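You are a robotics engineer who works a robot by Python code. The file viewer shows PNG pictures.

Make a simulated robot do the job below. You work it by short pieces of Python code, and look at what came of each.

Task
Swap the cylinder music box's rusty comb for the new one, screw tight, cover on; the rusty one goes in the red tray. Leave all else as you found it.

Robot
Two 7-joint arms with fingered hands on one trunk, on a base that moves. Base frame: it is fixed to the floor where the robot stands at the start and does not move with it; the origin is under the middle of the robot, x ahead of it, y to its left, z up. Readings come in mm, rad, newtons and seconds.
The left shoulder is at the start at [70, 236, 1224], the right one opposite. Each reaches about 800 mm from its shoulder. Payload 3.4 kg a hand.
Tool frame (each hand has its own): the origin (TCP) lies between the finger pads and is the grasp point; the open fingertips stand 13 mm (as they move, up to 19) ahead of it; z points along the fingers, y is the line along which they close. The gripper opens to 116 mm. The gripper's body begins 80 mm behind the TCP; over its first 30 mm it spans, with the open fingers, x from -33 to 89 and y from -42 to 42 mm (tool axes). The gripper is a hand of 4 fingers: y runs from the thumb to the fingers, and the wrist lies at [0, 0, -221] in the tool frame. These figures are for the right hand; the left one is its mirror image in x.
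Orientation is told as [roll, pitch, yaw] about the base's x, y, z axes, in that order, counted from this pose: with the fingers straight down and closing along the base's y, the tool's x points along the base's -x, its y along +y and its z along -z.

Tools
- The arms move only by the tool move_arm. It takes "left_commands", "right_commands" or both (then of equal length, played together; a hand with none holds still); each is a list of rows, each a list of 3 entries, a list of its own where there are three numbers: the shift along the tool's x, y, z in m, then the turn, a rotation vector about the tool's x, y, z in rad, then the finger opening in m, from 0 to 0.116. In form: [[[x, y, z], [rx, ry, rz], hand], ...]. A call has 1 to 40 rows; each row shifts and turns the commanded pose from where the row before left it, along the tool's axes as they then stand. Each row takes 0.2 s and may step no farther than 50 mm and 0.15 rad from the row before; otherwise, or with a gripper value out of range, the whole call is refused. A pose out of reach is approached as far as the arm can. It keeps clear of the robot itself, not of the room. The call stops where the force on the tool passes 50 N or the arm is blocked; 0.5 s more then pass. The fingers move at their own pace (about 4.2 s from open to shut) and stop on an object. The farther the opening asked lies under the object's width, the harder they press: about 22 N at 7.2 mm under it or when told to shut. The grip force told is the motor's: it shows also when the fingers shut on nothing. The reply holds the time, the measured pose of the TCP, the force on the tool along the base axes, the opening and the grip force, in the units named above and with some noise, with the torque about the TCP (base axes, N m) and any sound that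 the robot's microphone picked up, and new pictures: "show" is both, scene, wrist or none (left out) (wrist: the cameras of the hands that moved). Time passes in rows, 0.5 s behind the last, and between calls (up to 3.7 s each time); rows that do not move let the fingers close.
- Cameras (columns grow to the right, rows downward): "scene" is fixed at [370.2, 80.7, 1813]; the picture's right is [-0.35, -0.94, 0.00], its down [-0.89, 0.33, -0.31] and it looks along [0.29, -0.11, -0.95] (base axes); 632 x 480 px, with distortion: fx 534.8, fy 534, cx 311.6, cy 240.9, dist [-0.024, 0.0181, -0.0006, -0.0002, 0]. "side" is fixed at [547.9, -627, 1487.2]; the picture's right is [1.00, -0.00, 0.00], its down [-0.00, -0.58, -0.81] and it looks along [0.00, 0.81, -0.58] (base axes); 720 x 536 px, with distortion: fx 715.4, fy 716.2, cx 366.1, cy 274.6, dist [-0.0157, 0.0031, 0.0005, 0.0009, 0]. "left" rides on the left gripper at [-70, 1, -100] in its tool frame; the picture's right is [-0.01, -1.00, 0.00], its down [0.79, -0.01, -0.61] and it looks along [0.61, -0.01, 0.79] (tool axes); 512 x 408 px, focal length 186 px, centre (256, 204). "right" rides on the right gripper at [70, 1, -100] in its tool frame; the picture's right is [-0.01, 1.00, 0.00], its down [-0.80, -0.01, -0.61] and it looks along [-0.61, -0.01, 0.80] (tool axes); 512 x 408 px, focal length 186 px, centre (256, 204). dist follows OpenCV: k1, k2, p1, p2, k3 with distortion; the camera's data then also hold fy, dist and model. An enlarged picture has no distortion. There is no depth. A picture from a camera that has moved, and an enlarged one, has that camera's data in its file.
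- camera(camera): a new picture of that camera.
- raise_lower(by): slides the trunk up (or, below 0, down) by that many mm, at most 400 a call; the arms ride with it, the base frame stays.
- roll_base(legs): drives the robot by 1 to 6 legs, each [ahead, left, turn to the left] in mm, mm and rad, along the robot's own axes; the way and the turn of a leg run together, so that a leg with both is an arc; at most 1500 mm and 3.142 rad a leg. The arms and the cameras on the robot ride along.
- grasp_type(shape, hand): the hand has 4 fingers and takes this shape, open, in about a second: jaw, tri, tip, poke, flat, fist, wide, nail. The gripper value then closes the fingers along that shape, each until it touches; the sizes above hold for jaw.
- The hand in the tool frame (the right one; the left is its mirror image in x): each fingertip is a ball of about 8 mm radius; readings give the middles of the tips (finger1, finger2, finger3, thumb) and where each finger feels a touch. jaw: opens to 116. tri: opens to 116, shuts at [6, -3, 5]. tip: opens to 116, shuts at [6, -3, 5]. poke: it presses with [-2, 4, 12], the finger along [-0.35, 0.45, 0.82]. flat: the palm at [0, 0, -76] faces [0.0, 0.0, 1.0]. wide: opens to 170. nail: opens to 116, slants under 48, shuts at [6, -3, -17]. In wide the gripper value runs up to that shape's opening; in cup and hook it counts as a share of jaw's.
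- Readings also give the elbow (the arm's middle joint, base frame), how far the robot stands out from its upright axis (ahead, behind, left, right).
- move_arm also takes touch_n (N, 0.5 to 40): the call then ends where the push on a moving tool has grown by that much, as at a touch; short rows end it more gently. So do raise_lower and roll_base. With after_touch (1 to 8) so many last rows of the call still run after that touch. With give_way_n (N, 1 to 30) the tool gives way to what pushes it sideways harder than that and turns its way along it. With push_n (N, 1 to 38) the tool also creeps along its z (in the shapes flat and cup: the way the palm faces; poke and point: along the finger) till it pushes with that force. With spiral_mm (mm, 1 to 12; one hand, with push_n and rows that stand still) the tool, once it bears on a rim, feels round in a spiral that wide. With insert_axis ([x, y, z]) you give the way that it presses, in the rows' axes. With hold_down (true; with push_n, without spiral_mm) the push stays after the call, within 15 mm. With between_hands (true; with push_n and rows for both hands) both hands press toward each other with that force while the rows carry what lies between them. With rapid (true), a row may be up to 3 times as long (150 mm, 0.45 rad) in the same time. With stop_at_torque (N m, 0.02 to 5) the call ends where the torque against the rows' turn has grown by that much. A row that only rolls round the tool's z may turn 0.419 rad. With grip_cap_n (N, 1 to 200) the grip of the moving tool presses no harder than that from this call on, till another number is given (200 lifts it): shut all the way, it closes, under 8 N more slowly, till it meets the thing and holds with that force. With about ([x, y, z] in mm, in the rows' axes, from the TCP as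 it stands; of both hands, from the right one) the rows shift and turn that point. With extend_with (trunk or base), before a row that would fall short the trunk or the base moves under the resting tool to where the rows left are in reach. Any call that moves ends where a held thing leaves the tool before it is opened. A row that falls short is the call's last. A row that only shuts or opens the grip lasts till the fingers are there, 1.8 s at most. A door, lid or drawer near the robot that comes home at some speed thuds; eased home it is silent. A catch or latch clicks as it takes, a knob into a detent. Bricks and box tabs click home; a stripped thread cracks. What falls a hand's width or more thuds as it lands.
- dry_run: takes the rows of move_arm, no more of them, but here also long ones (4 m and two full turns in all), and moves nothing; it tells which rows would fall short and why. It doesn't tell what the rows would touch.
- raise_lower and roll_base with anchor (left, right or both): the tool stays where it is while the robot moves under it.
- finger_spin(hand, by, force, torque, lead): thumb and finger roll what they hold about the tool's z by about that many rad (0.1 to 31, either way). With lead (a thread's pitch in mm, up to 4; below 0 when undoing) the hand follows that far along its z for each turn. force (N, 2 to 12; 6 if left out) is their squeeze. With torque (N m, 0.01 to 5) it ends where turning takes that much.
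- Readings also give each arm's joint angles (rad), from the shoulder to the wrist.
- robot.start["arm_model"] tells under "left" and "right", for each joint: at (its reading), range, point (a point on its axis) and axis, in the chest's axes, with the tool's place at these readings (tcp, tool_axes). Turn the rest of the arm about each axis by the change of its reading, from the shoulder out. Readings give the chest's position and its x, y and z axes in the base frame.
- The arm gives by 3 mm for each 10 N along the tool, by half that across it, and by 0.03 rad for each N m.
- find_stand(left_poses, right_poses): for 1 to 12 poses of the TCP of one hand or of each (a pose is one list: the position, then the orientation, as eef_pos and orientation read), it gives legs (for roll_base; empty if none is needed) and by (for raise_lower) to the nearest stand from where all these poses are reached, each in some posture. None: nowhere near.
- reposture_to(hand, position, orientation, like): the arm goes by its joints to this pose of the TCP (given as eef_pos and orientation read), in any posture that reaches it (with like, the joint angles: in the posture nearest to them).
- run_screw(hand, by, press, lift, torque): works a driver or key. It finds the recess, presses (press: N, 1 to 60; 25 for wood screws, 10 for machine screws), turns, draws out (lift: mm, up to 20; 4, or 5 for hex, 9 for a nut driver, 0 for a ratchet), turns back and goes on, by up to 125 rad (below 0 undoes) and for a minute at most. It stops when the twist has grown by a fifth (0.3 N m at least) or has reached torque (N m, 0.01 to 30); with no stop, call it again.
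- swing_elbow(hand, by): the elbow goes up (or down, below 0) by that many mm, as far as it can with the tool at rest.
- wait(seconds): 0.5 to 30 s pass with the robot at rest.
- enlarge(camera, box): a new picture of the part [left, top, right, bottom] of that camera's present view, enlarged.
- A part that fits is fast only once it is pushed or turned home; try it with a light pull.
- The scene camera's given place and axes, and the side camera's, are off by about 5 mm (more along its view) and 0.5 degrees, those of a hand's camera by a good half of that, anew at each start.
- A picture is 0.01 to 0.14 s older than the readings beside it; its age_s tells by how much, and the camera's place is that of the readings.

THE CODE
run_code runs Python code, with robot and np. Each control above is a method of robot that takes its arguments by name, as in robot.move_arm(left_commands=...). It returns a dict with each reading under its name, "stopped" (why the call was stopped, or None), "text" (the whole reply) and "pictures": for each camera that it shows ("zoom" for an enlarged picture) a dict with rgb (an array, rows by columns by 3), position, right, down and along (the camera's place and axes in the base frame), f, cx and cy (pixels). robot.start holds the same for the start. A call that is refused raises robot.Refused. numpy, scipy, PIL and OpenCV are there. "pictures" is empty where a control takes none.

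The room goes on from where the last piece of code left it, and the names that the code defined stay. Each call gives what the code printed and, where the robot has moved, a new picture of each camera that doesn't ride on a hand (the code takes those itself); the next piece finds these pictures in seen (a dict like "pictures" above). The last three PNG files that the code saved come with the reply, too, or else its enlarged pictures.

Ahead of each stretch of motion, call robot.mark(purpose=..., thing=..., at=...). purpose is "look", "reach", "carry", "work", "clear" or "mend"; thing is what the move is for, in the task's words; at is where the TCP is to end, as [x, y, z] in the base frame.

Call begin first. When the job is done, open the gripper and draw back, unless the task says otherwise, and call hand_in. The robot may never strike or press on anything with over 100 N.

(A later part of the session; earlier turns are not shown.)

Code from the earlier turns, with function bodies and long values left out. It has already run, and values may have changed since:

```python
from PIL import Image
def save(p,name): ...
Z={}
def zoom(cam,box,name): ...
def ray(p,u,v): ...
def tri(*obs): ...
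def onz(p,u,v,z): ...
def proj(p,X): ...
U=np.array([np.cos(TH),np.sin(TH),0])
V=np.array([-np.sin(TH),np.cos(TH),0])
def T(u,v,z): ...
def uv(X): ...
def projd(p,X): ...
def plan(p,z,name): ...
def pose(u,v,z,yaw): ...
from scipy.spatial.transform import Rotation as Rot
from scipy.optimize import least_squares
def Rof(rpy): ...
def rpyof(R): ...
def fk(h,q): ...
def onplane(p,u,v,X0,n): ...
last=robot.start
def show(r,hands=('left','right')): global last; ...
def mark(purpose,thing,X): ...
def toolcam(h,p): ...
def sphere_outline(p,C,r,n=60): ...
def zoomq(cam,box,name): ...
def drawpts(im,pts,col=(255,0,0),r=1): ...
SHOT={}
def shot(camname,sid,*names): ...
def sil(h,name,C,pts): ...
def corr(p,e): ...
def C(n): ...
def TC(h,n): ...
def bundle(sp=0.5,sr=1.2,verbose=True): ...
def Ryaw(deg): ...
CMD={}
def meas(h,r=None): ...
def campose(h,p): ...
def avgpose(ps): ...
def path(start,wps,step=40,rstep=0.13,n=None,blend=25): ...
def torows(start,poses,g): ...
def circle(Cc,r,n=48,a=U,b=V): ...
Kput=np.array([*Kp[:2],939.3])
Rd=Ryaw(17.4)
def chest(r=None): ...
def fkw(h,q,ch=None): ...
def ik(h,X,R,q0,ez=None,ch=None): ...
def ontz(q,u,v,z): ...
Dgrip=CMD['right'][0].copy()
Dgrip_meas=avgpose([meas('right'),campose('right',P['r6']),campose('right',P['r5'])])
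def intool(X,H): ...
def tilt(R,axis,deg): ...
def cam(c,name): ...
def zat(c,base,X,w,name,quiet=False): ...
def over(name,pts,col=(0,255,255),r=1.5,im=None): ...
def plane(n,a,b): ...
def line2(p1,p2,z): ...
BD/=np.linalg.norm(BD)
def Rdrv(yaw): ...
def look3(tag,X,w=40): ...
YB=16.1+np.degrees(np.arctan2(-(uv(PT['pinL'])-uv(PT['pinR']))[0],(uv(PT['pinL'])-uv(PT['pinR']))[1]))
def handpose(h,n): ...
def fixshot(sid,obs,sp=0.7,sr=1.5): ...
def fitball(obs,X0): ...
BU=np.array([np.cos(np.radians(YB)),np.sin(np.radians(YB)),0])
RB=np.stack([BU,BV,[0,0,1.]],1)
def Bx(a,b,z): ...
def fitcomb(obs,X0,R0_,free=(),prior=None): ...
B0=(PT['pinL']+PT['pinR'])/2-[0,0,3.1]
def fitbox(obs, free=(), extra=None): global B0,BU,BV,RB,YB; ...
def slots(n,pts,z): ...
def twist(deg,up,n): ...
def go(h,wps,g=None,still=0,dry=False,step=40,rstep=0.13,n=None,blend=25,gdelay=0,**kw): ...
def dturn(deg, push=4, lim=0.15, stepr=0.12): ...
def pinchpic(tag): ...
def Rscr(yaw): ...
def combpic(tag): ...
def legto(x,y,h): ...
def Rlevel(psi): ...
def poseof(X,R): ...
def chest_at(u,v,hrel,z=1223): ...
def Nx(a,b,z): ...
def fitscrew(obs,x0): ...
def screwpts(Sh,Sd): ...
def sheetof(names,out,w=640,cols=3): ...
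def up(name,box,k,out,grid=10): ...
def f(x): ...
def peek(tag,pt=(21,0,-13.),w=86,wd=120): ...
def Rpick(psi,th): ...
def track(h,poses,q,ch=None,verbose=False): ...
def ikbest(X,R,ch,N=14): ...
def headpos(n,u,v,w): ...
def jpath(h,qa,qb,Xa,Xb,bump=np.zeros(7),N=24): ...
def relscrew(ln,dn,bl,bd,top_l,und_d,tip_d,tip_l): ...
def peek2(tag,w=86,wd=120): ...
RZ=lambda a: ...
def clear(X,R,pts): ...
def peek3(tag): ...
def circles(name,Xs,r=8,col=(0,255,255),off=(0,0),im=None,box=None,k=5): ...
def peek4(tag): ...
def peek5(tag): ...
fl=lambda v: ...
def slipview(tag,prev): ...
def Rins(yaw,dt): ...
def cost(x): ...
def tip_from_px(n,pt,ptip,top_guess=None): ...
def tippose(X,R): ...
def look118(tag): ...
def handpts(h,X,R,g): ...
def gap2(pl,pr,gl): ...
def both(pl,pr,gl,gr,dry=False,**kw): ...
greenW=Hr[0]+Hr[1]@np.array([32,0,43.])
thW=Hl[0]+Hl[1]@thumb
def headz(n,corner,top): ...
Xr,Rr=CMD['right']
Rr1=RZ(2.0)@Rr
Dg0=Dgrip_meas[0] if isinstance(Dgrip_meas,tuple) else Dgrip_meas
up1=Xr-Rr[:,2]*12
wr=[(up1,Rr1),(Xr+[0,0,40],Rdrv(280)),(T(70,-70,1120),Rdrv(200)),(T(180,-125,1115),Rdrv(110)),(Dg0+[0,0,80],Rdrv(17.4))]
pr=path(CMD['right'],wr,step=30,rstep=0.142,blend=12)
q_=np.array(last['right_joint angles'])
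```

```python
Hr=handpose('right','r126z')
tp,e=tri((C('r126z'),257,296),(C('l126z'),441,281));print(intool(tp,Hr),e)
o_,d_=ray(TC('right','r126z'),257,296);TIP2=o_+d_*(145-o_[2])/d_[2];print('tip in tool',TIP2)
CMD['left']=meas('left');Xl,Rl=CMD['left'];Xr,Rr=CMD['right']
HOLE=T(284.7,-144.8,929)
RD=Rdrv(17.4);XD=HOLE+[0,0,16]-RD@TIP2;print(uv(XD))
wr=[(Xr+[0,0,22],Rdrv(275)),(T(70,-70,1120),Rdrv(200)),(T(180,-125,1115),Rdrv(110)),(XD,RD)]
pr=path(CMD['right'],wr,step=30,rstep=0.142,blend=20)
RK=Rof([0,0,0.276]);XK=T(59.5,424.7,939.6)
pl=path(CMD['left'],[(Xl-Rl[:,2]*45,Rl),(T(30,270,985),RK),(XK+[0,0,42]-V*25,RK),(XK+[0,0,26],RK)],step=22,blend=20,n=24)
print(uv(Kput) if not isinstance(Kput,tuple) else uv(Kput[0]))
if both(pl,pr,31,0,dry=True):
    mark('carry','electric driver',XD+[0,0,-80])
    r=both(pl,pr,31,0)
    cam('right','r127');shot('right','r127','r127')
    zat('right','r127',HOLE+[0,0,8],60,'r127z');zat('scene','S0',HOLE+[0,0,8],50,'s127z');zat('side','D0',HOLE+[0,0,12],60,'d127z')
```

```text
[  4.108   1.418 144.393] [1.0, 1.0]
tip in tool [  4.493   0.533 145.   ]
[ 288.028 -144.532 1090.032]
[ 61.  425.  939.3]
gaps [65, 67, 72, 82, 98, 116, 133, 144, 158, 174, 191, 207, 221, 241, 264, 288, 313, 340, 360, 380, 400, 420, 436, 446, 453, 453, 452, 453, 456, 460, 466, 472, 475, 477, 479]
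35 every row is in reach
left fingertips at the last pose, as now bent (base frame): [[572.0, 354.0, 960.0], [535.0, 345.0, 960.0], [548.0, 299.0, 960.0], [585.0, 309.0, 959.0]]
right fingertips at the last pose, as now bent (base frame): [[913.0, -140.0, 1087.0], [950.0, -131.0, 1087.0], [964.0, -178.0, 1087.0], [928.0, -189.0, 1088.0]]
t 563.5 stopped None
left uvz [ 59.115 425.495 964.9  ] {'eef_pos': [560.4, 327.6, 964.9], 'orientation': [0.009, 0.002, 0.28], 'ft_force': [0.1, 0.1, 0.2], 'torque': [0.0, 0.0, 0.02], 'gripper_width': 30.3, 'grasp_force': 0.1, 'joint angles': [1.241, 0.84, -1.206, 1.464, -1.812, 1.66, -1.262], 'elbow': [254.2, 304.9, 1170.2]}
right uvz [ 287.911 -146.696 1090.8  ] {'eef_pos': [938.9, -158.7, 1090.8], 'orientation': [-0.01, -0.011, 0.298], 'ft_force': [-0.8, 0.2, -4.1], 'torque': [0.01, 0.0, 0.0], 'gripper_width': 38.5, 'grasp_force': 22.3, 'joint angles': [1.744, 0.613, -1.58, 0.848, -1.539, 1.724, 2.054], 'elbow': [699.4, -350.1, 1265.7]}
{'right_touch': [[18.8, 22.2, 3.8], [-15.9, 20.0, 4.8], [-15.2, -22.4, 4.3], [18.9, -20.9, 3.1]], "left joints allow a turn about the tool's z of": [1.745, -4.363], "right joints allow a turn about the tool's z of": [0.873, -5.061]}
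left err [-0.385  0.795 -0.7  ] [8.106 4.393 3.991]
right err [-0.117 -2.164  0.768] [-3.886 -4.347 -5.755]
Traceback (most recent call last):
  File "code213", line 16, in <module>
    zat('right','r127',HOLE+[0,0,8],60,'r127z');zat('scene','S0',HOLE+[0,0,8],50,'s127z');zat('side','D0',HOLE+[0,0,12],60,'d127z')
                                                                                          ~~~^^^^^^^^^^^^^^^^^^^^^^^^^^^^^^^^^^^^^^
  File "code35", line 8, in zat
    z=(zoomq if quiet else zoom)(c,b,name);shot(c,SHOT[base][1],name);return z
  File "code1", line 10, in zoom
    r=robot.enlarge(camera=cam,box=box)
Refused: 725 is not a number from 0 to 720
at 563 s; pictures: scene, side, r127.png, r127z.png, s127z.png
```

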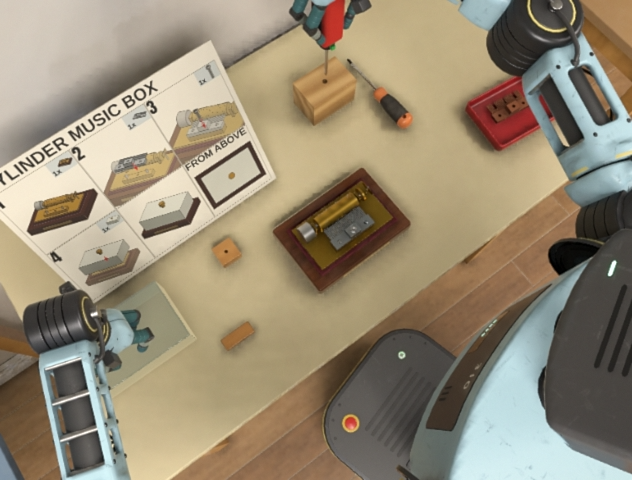

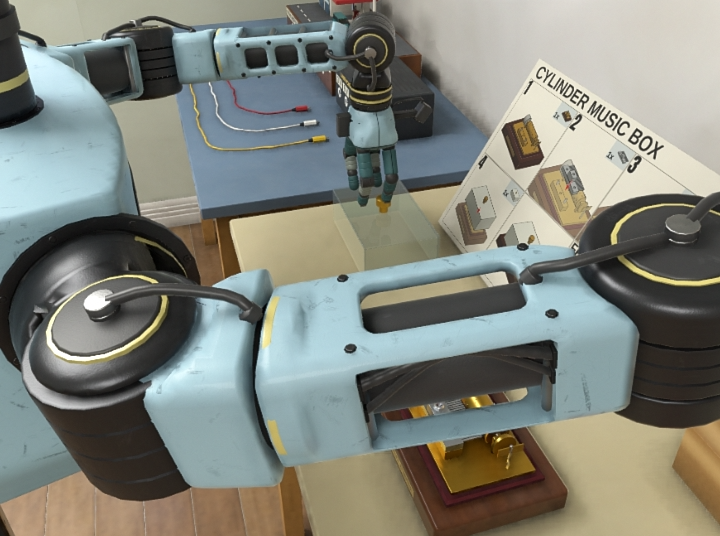

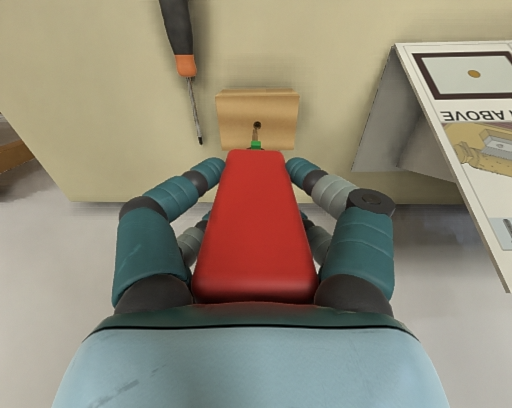

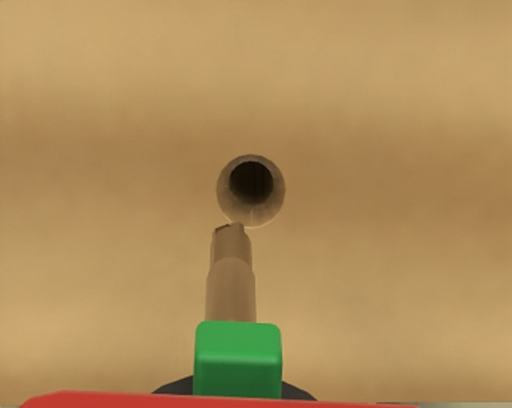

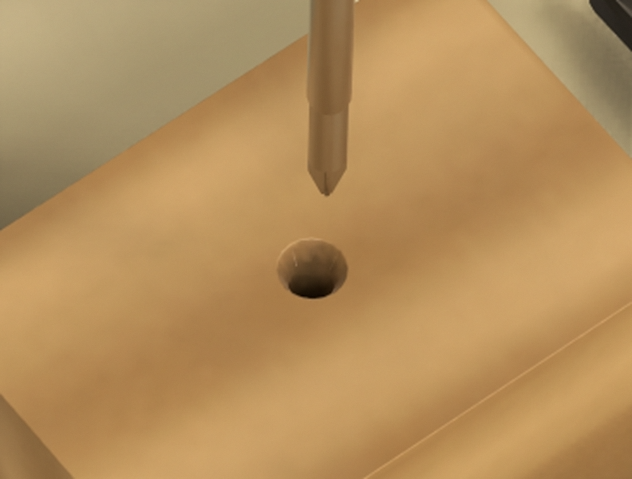

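```python
hl_,e=tri((C('r127z'),251,190.5),(C('s127z'),312,268));print('hole',uv(hl_),e)
tp,e=tri((C('r127z'),229,226),(C('s127z'),327,195));print('tip',uv(tp),e,intool(tp,handpose('right','r127z')),'tip-hole',uv(tp)-uv(hl_))
def pl_n(n,a,b):
    o1,d1=ray(C(n),*a);o2,d2=ray(C(n),*b);x_=np.cross(d1,d2);return x_/np.linalg.norm(x_)
n1=pl_n('r127z',(229.5,240),(231,320));n2=pl_n('s127z',(327.3,165),(331.8,0));sd=np.cross(n1,n2);print(np.linalg.norm(sd),sd/sd[2],n1,n2)
cam('left','l127');shot('left','l127','l127')
zat('left','l127',T(78.5,425,938),100,'l127z');zat('side','D0',T(78.5,425,945),50,'d127z')
print(projd(C('l127z'),T(78.5,425,941)),projd(C('d127z'),T(78.5,425,941)))
```

```text
hole [ 285.369 -145.385  928.145] [0.3, 0.3]
tip [ 286.668 -148.739  942.77 ] [0.3, 0.3] [  2.702   0.201 148.891] tip-hole [ 1.299 -3.355 14.625]
0.6307231122157058 [-0.006  0.016  1.   ] [ 0.299 -0.954  0.017] [-0.37  -0.929  0.013]
[254.683 213.481] [356.469 302.473]
at 563 s; pictures: l127.png, l127z.png, d127z.png
```

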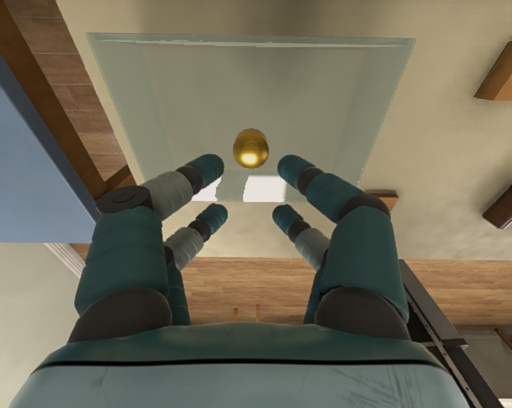

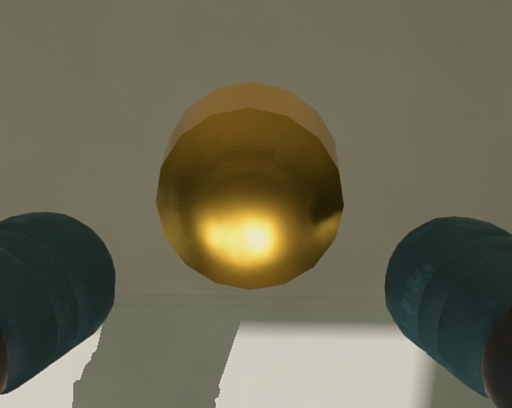

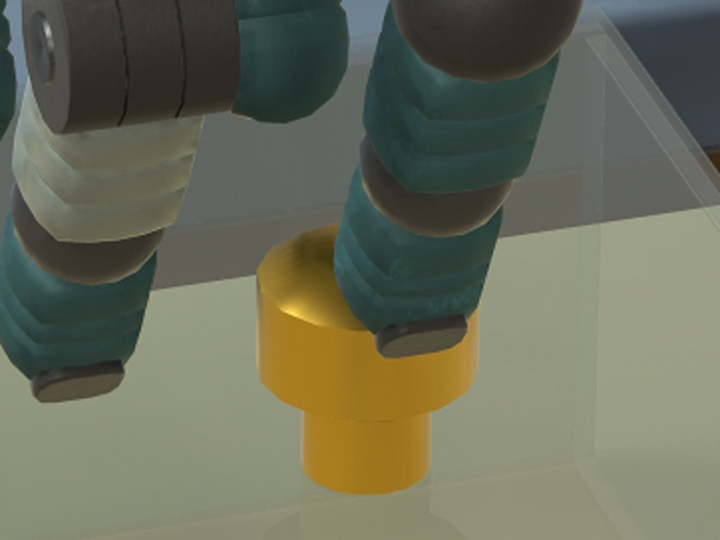

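```python
kn,e=tri((C('l127z'),250,199),(C('d127z'),368,275));print('knob top',uv(kn),e,intool(kn,handpose('left','l127z')))
sdn=sd/sd[2];sdn/=np.linalg.norm(sdn);dR=Rot.from_rotvec(0.8*np.cross(sdn,[0,0,1.])).as_matrix()
Xr,Rr=CMD['right'];tipC=Xr+Rr@TIP2
Rn=dR@Rr;Xn=tipC+(hl_+[0,0,1]-tp)-Rn@TIP2
r=go('right',[(Xn+[0,0,5],Rn),(Xn,Rn)],g=0,step=8,blend=3)
zat('right','r127',HOLE+[0,0,8],60,'r128z');zat('scene','S0',HOLE+[0,0,18],50,'s128z')
```

```text
knob top [ 80.737 425.845 943.151] [0.6, 0.6] [-21.674   0.348  22.078]
t 564.4 stopped None
right uvz [ 285.181 -145.699 1077.2  ] {'eef_pos': [936.0, -158.5, 1077.2], 'orientation': [0.008, -0.013, 0.296], 'ft_force': [-0.4, 0.6, -2.7], 'torque': [0.01, 0.03, -0.01], 'gripper_width': 38.2, 'grasp_force': 21.7, 'joint angles': [1.717, 0.646, -1.574, 0.901, -1.532, 1.693, 2.075], 'elbow': [699.0, -359.2, 1257.3]}
{'right_touch': [[17.6, 21.2, 3.7], [-16.4, 19.9, 3.5], [-14.6, -22.1, 3.8], [18.8, -19.5, 3.5]], "right joints allow a turn about the tool's z of": [0.873, -5.061]}
rows 3 err uvz [-1.657 -2.55   0.805] rot [ 1.027 -5.381 -7.608] tips [[19.6, 27.0, 3.9], [-19.1, 25.3, 4.0], [-19.4, -25.7, 3.6], [18.8, -25.0, 3.8]]
at 564 s; pictures: scene, side, r128z.png, s128z.png
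```

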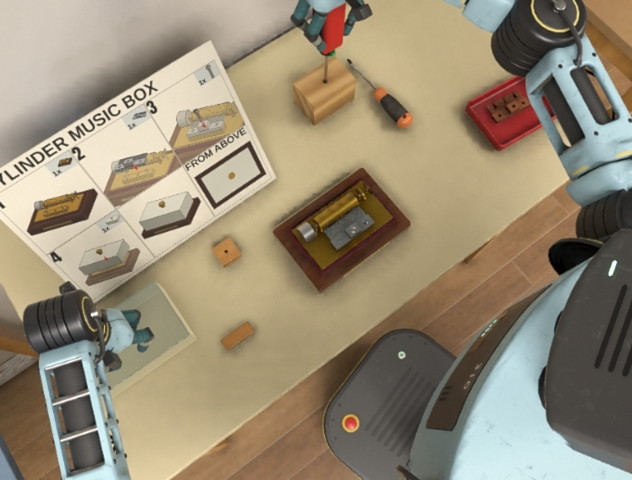

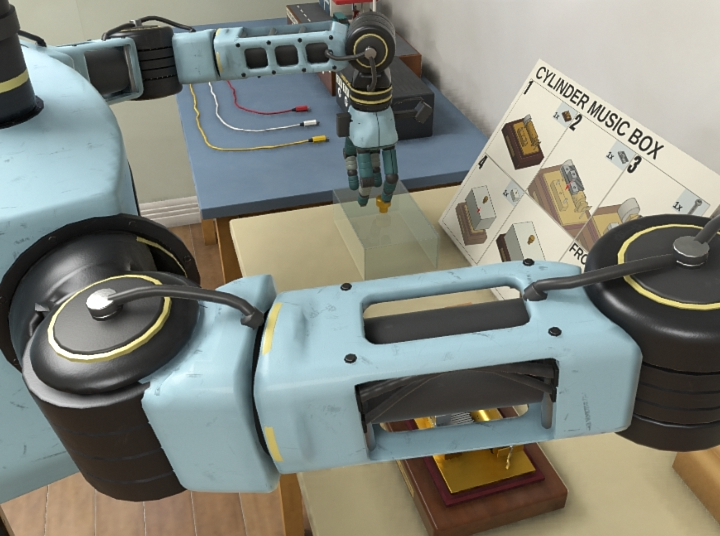

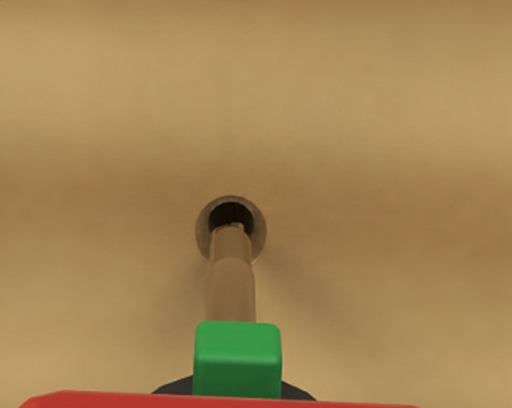

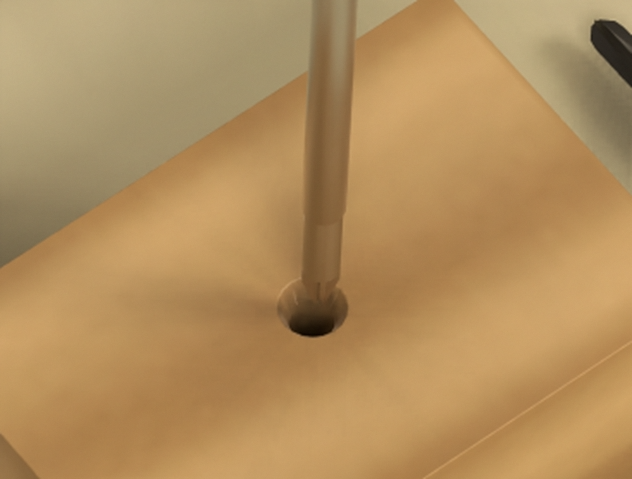

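```python
h2,e=tri((C('r128z'),231,232),(C('s128z'),312,307));t2,e2=tri((C('r128z'),229,226),(C('s128z'),319,307));print(uv(t2)-uv(h2),e,e2)
Xr,Rr=CMD['right'];dxy=(h2-t2)*[1,1,0]
r=go('right',[(Xr+dxy+[0,0,-6],Rr),(Xr+dxy+[0,0,-67],Rr)],g=0,step=6,blend=3,touch_n=5)
zat('scene','S0',HOLE+[0,0,18],90,'s129z')
```

```text
[-1.289 -0.33   1.256] [0.1, 0.1] [0.1, 0.1]
t 567.7 stopped None
right uvz [ 287.373 -147.477 1009.7  ] {'eef_pos': [938.6, -159.6, 1009.7], 'orientation': [0.008, -0.007, 0.297], 'ft_force': [-0.8, 1.2, -0.6], 'torque': [0.07, 0.1, 0.02], 'gripper_width': 38.1, 'grasp_force': 22.1, 'joint angles': [1.599, 0.661, -1.59, 0.922, -1.55, 1.566, 2.079], 'elbow': [703.5, -362.2, 1229.1]}
{'right_touch': [[19.6, 22.0, 4.0], [-16.6, 20.1, 3.6], [-15.1, -22.4, 3.3], [19.5, -20.2, 2.9]], "right joints allow a turn about the tool's z of": [0.873, -5.061]}
rows 13 err uvz [-0.754 -4.658  0.305] rot [-0.745  0.351 -6.606] tips [[19.6, 27.0, 3.9], [-19.1, 25.3, 4.0], [-19.4, -25.7, 3.6], [18.8, -25.0, 3.8]]
at 568 s; pictures: scene, side, s129z.png
```

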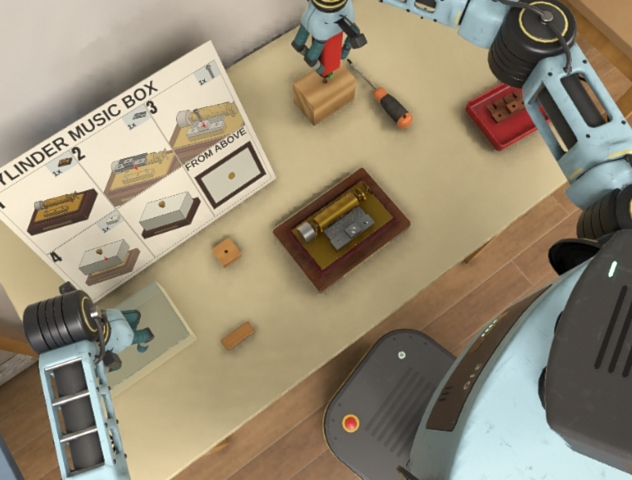

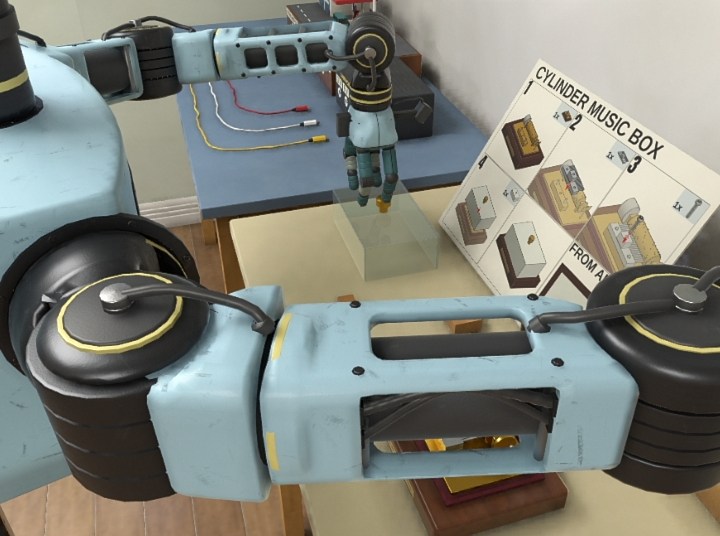

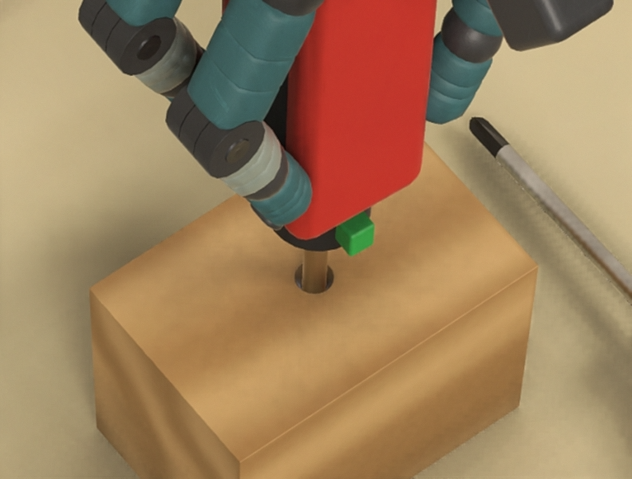

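```python
CMD['right']=meas('right');Xr,Rr=CMD['right'];Xl,Rl=CMD['left']
XRP=T(20,-260,1110);RRP=Ryaw(30)
pr=[CMD['right']]*6+path(CMD['right'],[(Xr+[0,0,112],Rr),(T(200,-190,1122),Rr),(XRP,RRP)],step=30,blend=12)
XK2=Xl+U*2.3+V*0.3+[0,0,-24.5]
pl=[CMD['left']]*12+path(CMD['left'],[(XK2+[0,0,14],Rl),(XK2,Rl)],step=6,blend=4)
if both(pl,pr,31,72,dry=True):
    mark('clear','electric driver',XRP)
    r=both(pl,pr,31,72)
    zat('scene','S0',HOLE+[0,0,60],110,'s130z')
    cam('left','l130');shot('left','l130','l130')
    Image.fromarray(np.hstack([Z['l5']['rgb'],Z['l8']['rgb'],Z['l130']['rgb']])).save('o1.png')
```

```text
gaps [473, 473, 473, 473, 473, 473, 473, 475, 478, 483, 483, 487, 492, 499, 505, 514, 521, 530, 540, 548, 552]
21 every row is in reach
left fingertips at the last pose, as now bent (base frame): [[574.0, 355.0, 935.0], [537.0, 346.0, 936.0], [550.0, 301.0, 935.0], [587.0, 310.0, 935.0]]
right fingertips at the last pose, as now bent (base frame): [[683.0, -327.0, 1106.0], [717.0, -309.0, 1106.0], [742.0, -353.0, 1106.0], [709.0, -372.0, 1107.0]]
t 574.0 stopped None
left uvz [ 60.391 425.231 939.4  ] {'eef_pos': [561.7, 327.7, 939.4], 'orientation': [0.009, 0.002, 0.28], 'ft_force': [-0.8, -0.7, 0.2], 'torque': [0.0, -0.03, -0.03], 'gripper_width': 30.3, 'grasp_force': 0.2, 'joint angles': [1.204, 0.817, -1.225, 1.424, -1.836, 1.606, -1.278], 'elbow': [254.2, 301.0, 1160.3]}
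right uvz [  21.86 -257.46 1111.4 ] {'eef_pos': [714.0, -338.9, 1111.4], 'orientation': [0.0, -0.002, 0.517], 'ft_force': [-0.4, 0.4, 0.9], 'torque': [-0.01, -0.02, 0.02], 'gripper_width': 71.0, 'grasp_force': 0.1, 'joint angles': [1.831, 1.66, -1.429, 2.239, -1.337, 1.892, 2.217], 'elbow': [572.8, -588.6, 1227.4]}
{"left joints allow a turn about the tool's z of": [1.745, -4.363], "right joints allow a turn about the tool's z of": [0.698, -5.061]}
left err [-1.409  0.231 -1.7  ] [8.106 4.393 3.991]
right err [1.86 2.54 1.4 ] [ 0.994 -1.735 -6.599]
at 574 s; pictures: scene, side, s130z.png, l130.png, o1.png
```

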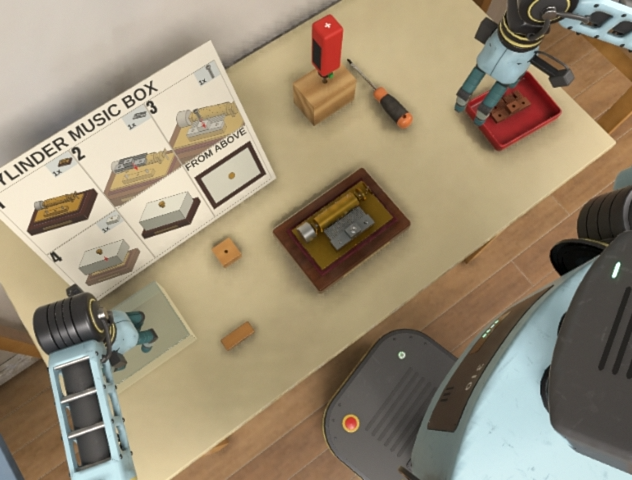

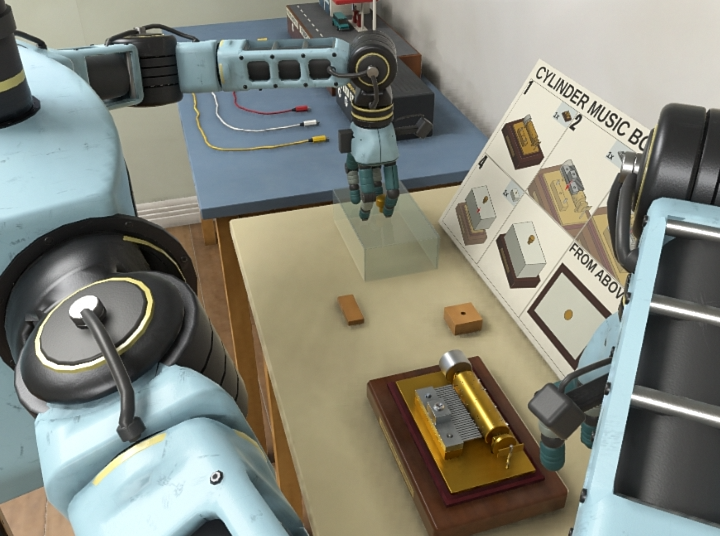

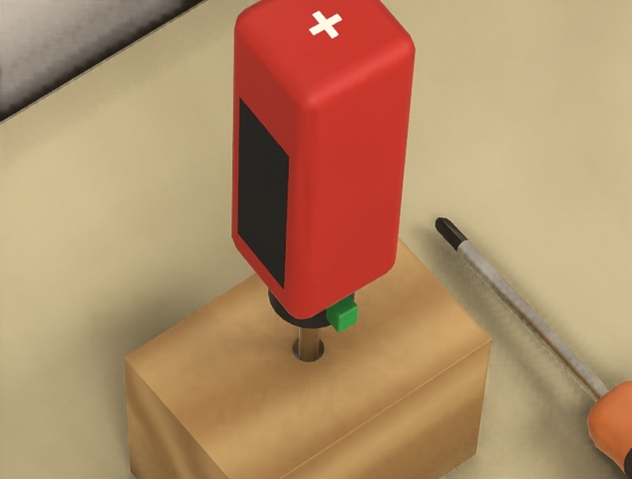

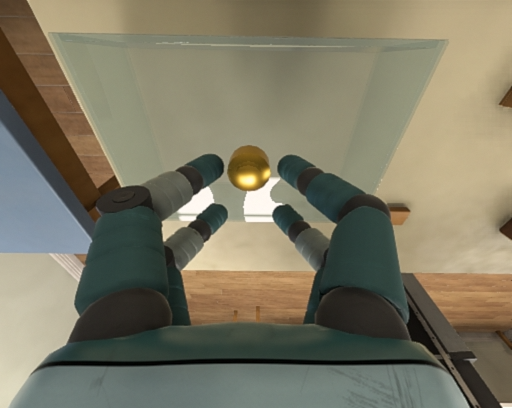

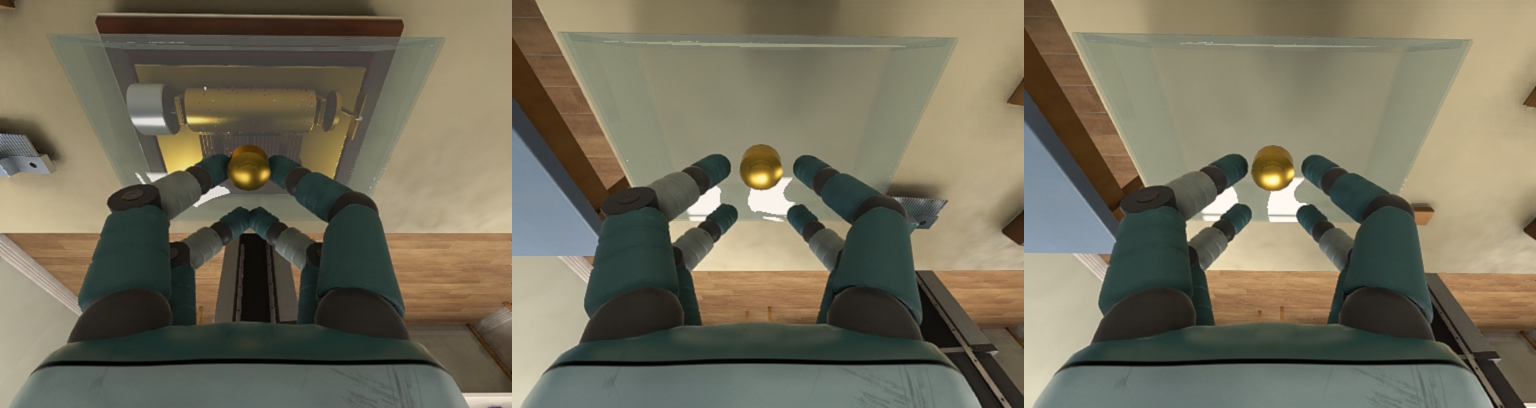

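```python
zat('side','D0',Bx(12,0,4),90,'d130z')
mark('reach','cover',XK2)
r=go('left',[],g=12,still=4)
cam('left','l131');shot('left','l131','l131')
for n_ in ('l5z0','l5z1','l5z2'):
    p_=Z[n_];print(n_,p_['f'],p_['cx'],p_['cy'],proj(Z['l5'],p_['position']+100*np.array(p_['along'])))
Image.fromarray(np.hstack([Z[n_]['rgb'] for n_ in ('l5z0','l5z1','l5z2')])).save('o1.png')
```

```text
t 575.9 stopped None
left uvz [ 60.295 425.258 939.1  ] {'eef_pos': [561.6, 327.7, 939.1], 'orientation': [0.01, 0.002, 0.28], 'ft_force': [-0.3, 0.6, 0.7], 'torque': [-0.01, 0.04, -0.01], 'gripper_width': 15.4, 'grasp_force': 11.7, 'joint angles': [1.204, 0.817, -1.227, 1.424, -1.836, 1.606, -1.276], 'elbow': [254.2, 301.0, 1160.3]}
{'left_mean force': [0.06, 0.38, -0.01], 'left_touch': [[-19.6, 13.2, 5.3], None, None, [-18.4, -10.6, 5.3]], 'right_mean force': [0.02, 0.21, -0.05], "left joints allow a turn about the tool's z of": [1.745, -4.363]}
rows 4 err uvz [-1.505  0.258 -2.   ] rot [9.067 4.668 3.99 ] tips [[-19.2, 18.1, 5.8], [18.9, 6.3, 0.1], [18.9, -6.2, 0.7], [-19.2, -15.4, 4.8]]
l5z0 582.8 714.2 640.2 [255.998 203.992]
l5z1 582.8 -195.9 640.2 [255.998 203.992]
l5z2 582.8 274.8 326.4 [255.998 203.992]
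at 576 s; pictures: scene, side, d130z.png, l131.png, o1.png
```

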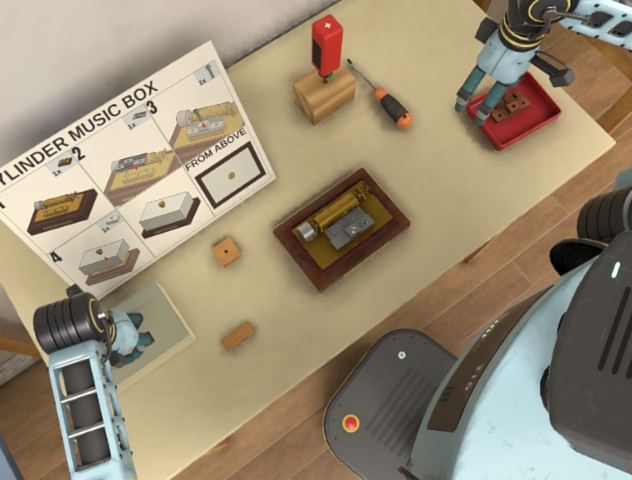

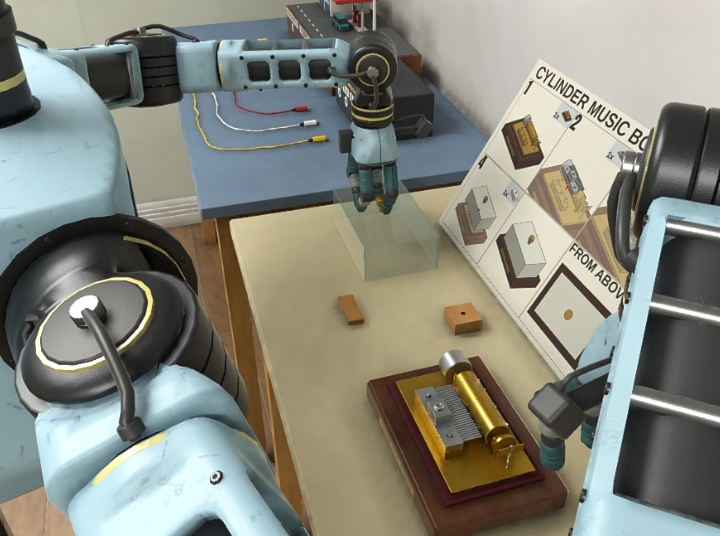

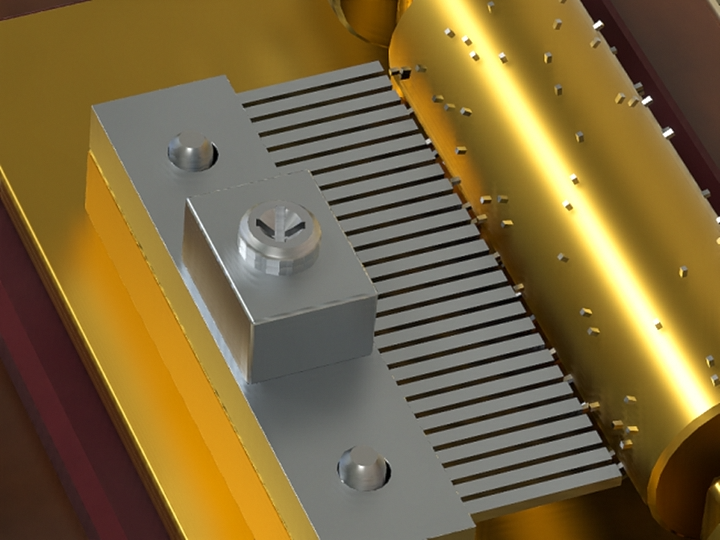

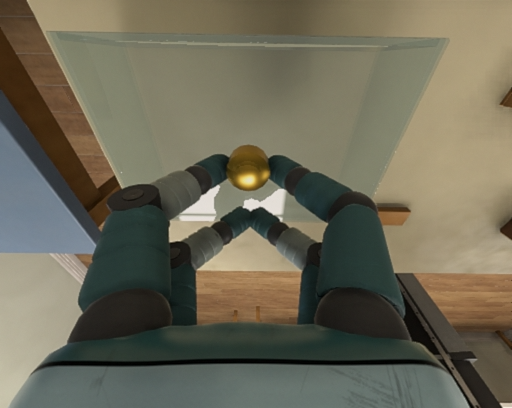

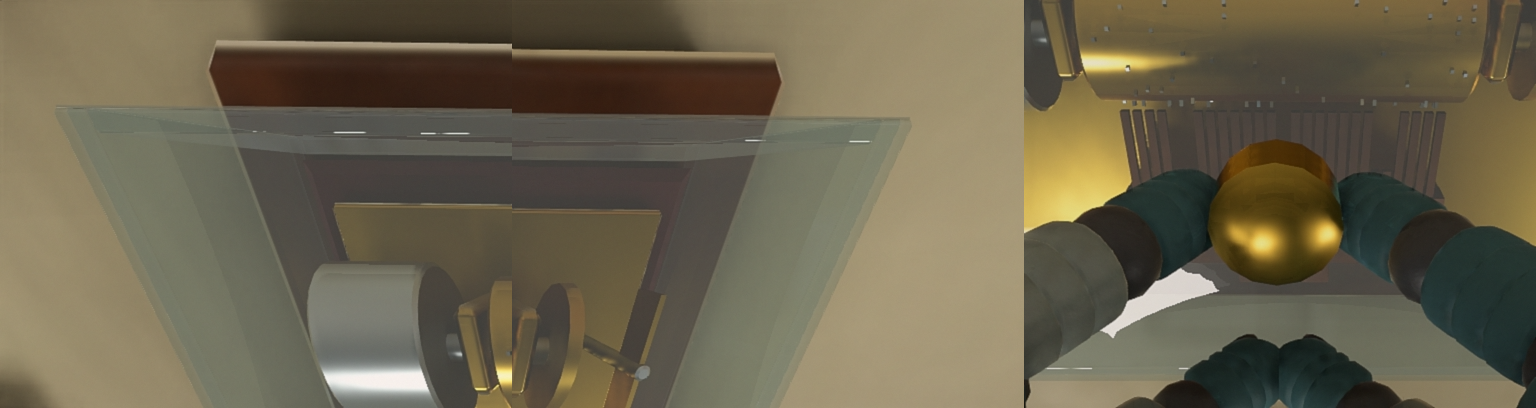

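```python
CMD['left']=avgpose([meas('left'),handpose('left','l131')]);Xl,Rl=CMD['left']
RSEAT=Ryaw(YB-0.4);XSEAT=Bx(8,0.3,970.8-B0[2]);print(uv(XSEAT))
wps=[(Xl+[0,0,45],Rl),(T(35,260,1053),RSEAT),(XSEAT+[0,0,82],RSEAT)]
if go('left',wps,g=12,step=22,blend=30,dry=True):
    mark('carry','cover',XSEAT)
    r=go('left',wps,g=12,step=22,blend=30)
    cam('left','l132');shot('left','l132','l132')
    zat('side','D0',Bx(28,0,30),260,'d132z');zat('scene','S0',Bx(28,0,30),190,'s132z')
```

```text
[ 14.267  -1.303 970.8  ]
23 every row is in reach
left fingertips at the last pose, as now bent (base frame): [[648.0, -73.0, 1049.0], [615.0, -96.0, 1053.0], [619.0, -107.0, 1053.0], [658.0, -106.0, 1049.0]]
t 581.8 stopped None
left uvz [  15.214   -2.101 1054.8  ] {'eef_pos': [636.8, -95.4, 1054.8], 'orientation': [-0.001, 0.003, 0.298], 'ft_force': [-0.8, -0.5, -1.9], 'torque': [-0.03, 0.02, -0.01], 'gripper_width': 13.8, 'grasp_force': 6.1, 'joint angles': [1.581, -0.099, -1.412, 1.421, -1.581, 1.724, -0.298], 'elbow': [439.1, 136.9, 1230.1]}
{'left_touch': [[-19.0, 11.7, 4.9], None, None, [-19.1, -11.8, 5.8]], "left joints allow a turn about the tool's z of": [2.618, -3.316]}
rows 23 err uvz [ 0.947 -0.799  2.   ] rot [-1.834  2.576  2.174] tips [[-19.2, 18.1, 5.8], [18.4, 6.6, 2.5], [19.1, -7.1, 1.6], [-19.1, -17.2, 4.6]]
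at 582 s; pictures: scene, side, l132.png, d132z.png, s132z.png
```

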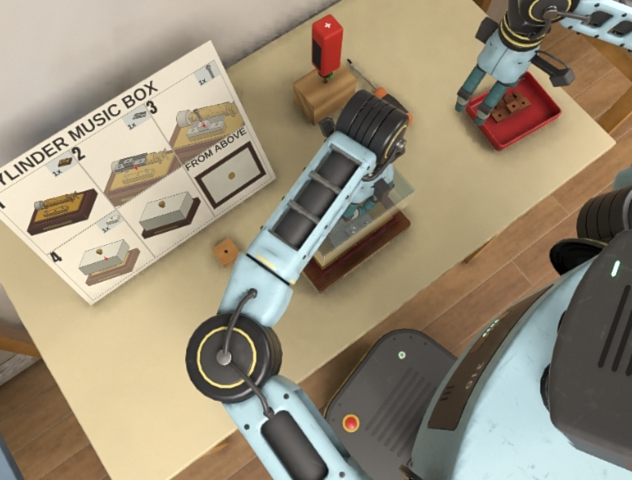

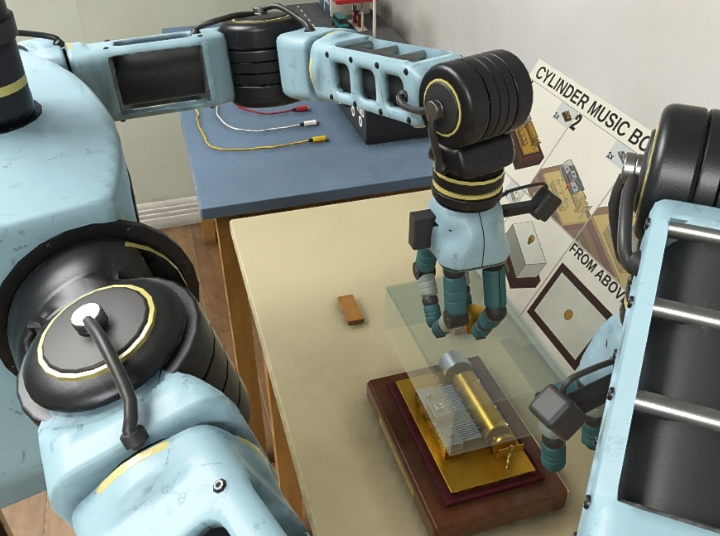

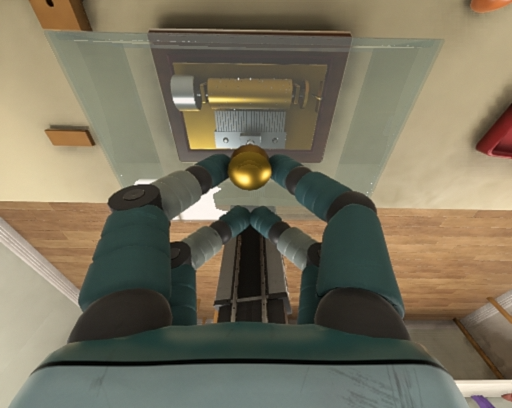

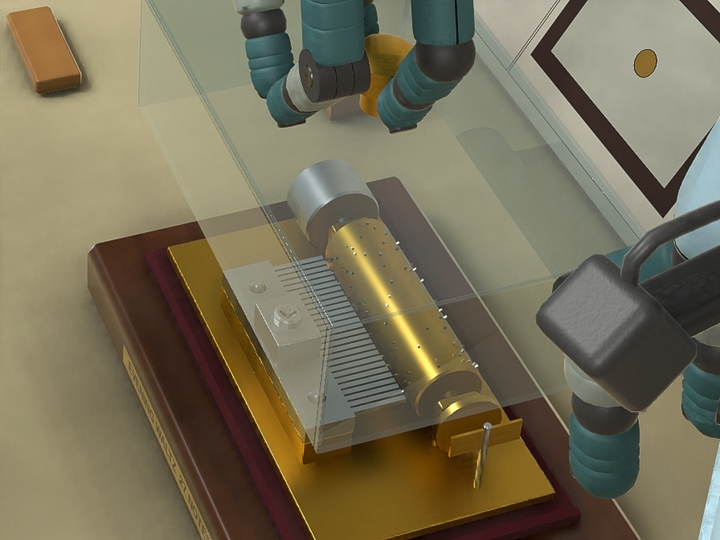

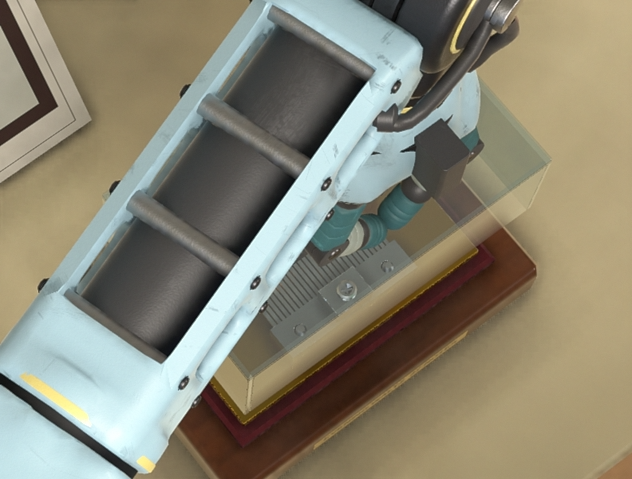

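```python
def covpt(x,sa,sb,top):
    Rr_=RB@Rot.from_rotvec(x[3:6]).as_matrix();return B0+RB@x[:3]+Rr_@np.array([sa*x[6],sb*x[7],top*x[8]])
def fitcov(obs,x0=None):
    x0=np.array([28,0,52,0,0,0,58.5,93,60.]) if x0 is None else x0
    f_=lambda x:np.r_[np.concatenate([(projd(C(n),covpt(x,sa,sb,tp_))-[u_,v_])*np.linalg.norm(covpt(x,sa,sb,tp_)-C(n)['position'])/C(n)['f'] for n,sa,sb,tp_,u_,v_ in obs]),0.1*(x[6:]-x0[6:])]
    s_=least_squares(f_,x0);print(np.round(s_.fun,1));print(np.round(s_.x,3));return s_.x
cv=fitcov([('d132z',-1,-1,1,330,331),('d132z',-1,-1,0,314,453),('d132z',-1,1,0,139,105),('s132z',-1,1,1,250,376),('s132z',-1,1,0,248,420),('s132z',-1,-1,1,551,160),('s132z',-1,-1,0,530,208),('l132',1,1,1,43,30),('l132',1,-1,1,443,39)])
bg=fitcov([('d132z',-1,1,0,144,251),('d132z',1,-1,0,579,516),('s132z',-1,1,0,243,443),('s132z',-1,-1,0,495,259)],np.array([28,0,-23,0,0,0,54,88,0.]))
zoom('left',[30,10,200,146],'l132a');shot('left','l132','l132a');zoom('left',[290,10,460,146],'l132b');shot('left','l132','l132b');zoom('left',[140,15,360,190],'l132c');shot('left','l132','l132c')
```

```text
[ 0.6 -1.1  0.3  0.8 -1.3 -1.   0.1  1.1 -1.3 -2.   0.6  0.5 -0.7  1.4  0.8  0.4  0.6 -0.5 -0.  -0.   0.1]
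[27.601 -0.188 50.851  0.023  0.01  -0.003 58.241 92.801 61.379]
[ 0.6 -0.2 -0.  -0.   0.3  0.5 -0.  -0.   0.1  0.1  0. ]
[ 27.929  -0.326 -27.316  -0.003   0.034  -0.004  54.513  88.585   0.   ]
at 582 s; pictures: l132a.png, l132b.png, l132c.png
```

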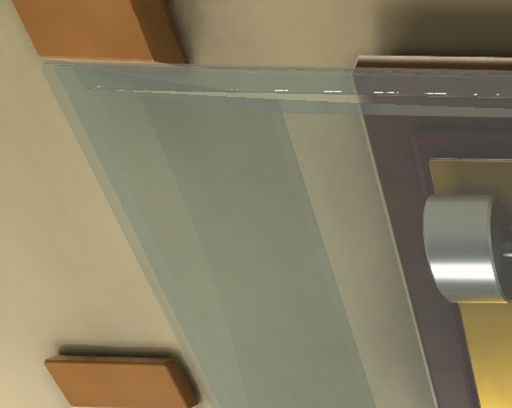

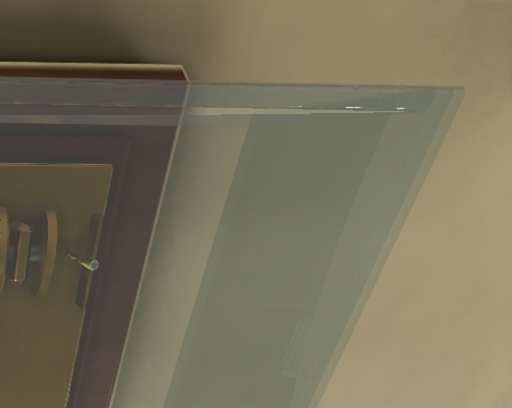

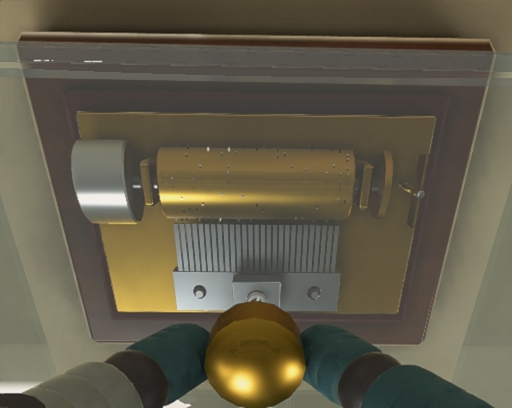

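```python
Xl,Rl=CMD['left']
r=go('left',[(Xl+BU*0.3+[0,0,-70],Rl)],g=12,step=6,touch_n=3)
def covlook(tag):
    zat('side','D0',Bx(28,-90,-22),150,'d'+tag+'z');zat('scene','S0',Bx(-28,0,-20),135,'s'+tag+'z')
    zoomq('left',[28,0,191,130],'l'+tag+'a');zoomq('left',[318,0,481,130],'l'+tag+'b');shot('left','l'+tag,'l'+tag+'a','l'+tag+'b')
    Image.fromarray(np.vstack([np.hstack([Z[n_]['rgb'][:400] for n_ in ('l5z0','l5z1')]),np.hstack([Z['l'+tag+n_]['rgb'][:400] for n_ in 'ab'])])).resize((1536,1200),Image.LANCZOS).save('o1.png')
covlook('133')
```

```text
t 585.5 stopped None
left uvz [ 14.238  -2.236 984.9  ] {'eef_pos': [635.9, -95.8, 984.9], 'orientation': [-0.001, 0.003, 0.298], 'ft_force': [0.6, 0.7, -1.4], 'torque': [-0.02, -0.01, 0.0], 'gripper_width': 15.0, 'grasp_force': 7.5, 'joint angles': [1.477, -0.084, -1.525, 1.44, -1.669, 1.609, -0.3], 'elbow': [437.7, 139.3, 1198.2]}
{'left_touch': [[-18.9, 11.5, 5.1], None, None, [-18.9, -11.1, 5.3]], "left joints allow a turn about the tool's z of": [2.618, -3.316]}
rows 14 err uvz [-0.328 -0.94   2.1  ] rot [-1.834  2.576  2.174] tips [[-19.2, 18.1, 5.8], [18.9, 6.7, 1.1], [19.1, -7.2, 1.1], [-19.1, -17.2, 4.6]]
Traceback (most recent call last):
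  File "code221", line 7, in <module>
    covlook('133')
    ~~~~~~~^^^^^^^
  File "code221", line 4, in covlook
    zat('side','D0',Bx(28,-90,-22),150,'d'+tag+'z');zat('scene','S0',Bx(-28,0,-20),135,'s'+tag+'z')
    ~~~^^^^^^^^^^^^^^^^^^^^^^^^^^^^^^^^^^^^^^^^^^^^
  File "code35", line 8, in zat
    z=(zoomq if quiet else zoom)(c,b,name);shot(c,SHOT[base][1],name);return z
  File "code1", line 10, in zoom
    r=robot.enlarge(camera=cam,box=box)
Refused: 544 is not a number from 0 to 536
at 586 s; pictures: scene, side
```

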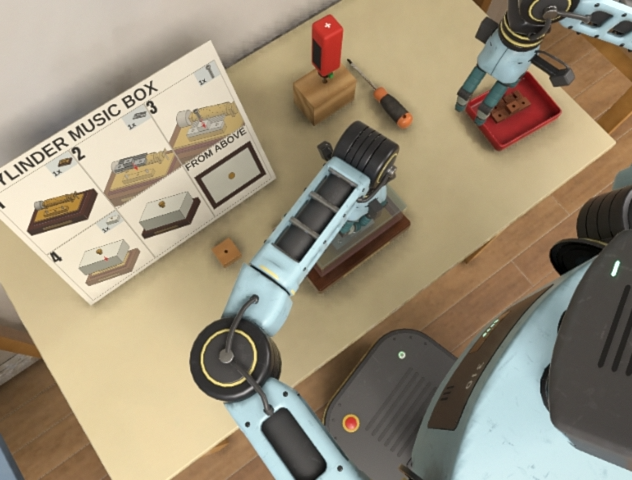

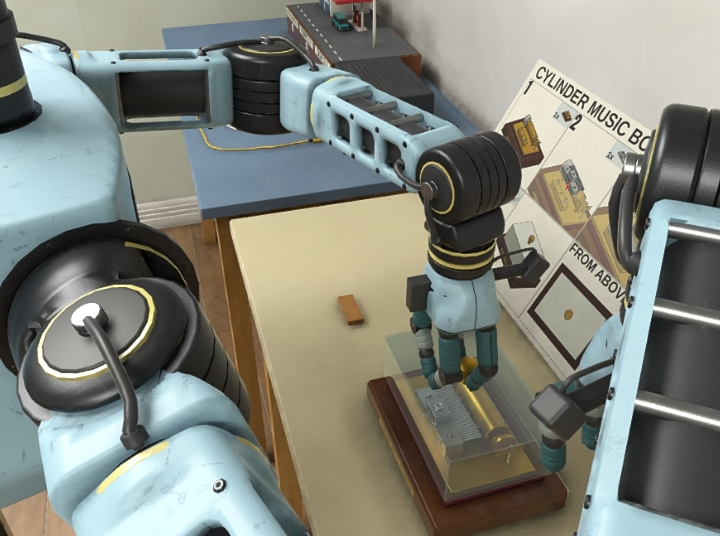

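```python
def covlook(tag):
    zoom('side',[425,425,565,529],'d'+tag+'z');shot('side',SHOT['D0'][1],'d'+tag+'z');zat('scene','S0',Bx(-28,0,-20),135,'s'+tag+'z')
    zoomq('left',[28,0,191,130],'l'+tag+'a');zoomq('left',[318,0,481,130],'l'+tag+'b');shot('left','l'+tag,'l'+tag+'a','l'+tag+'b')
    Image.fromarray(np.vstack([np.hstack([Z[n_]['rgb'][:400] for n_ in ('l5z0','l5z1')]),np.hstack([Z['l'+tag+n_]['rgb'][:400] for n_ in 'ab'])])).resize((1536,1200),Image.LANCZOS).save('o1.png')
covlook('133')
```

```text
at 586 s; pictures: d133z.png, s133z.png, o1.png
```

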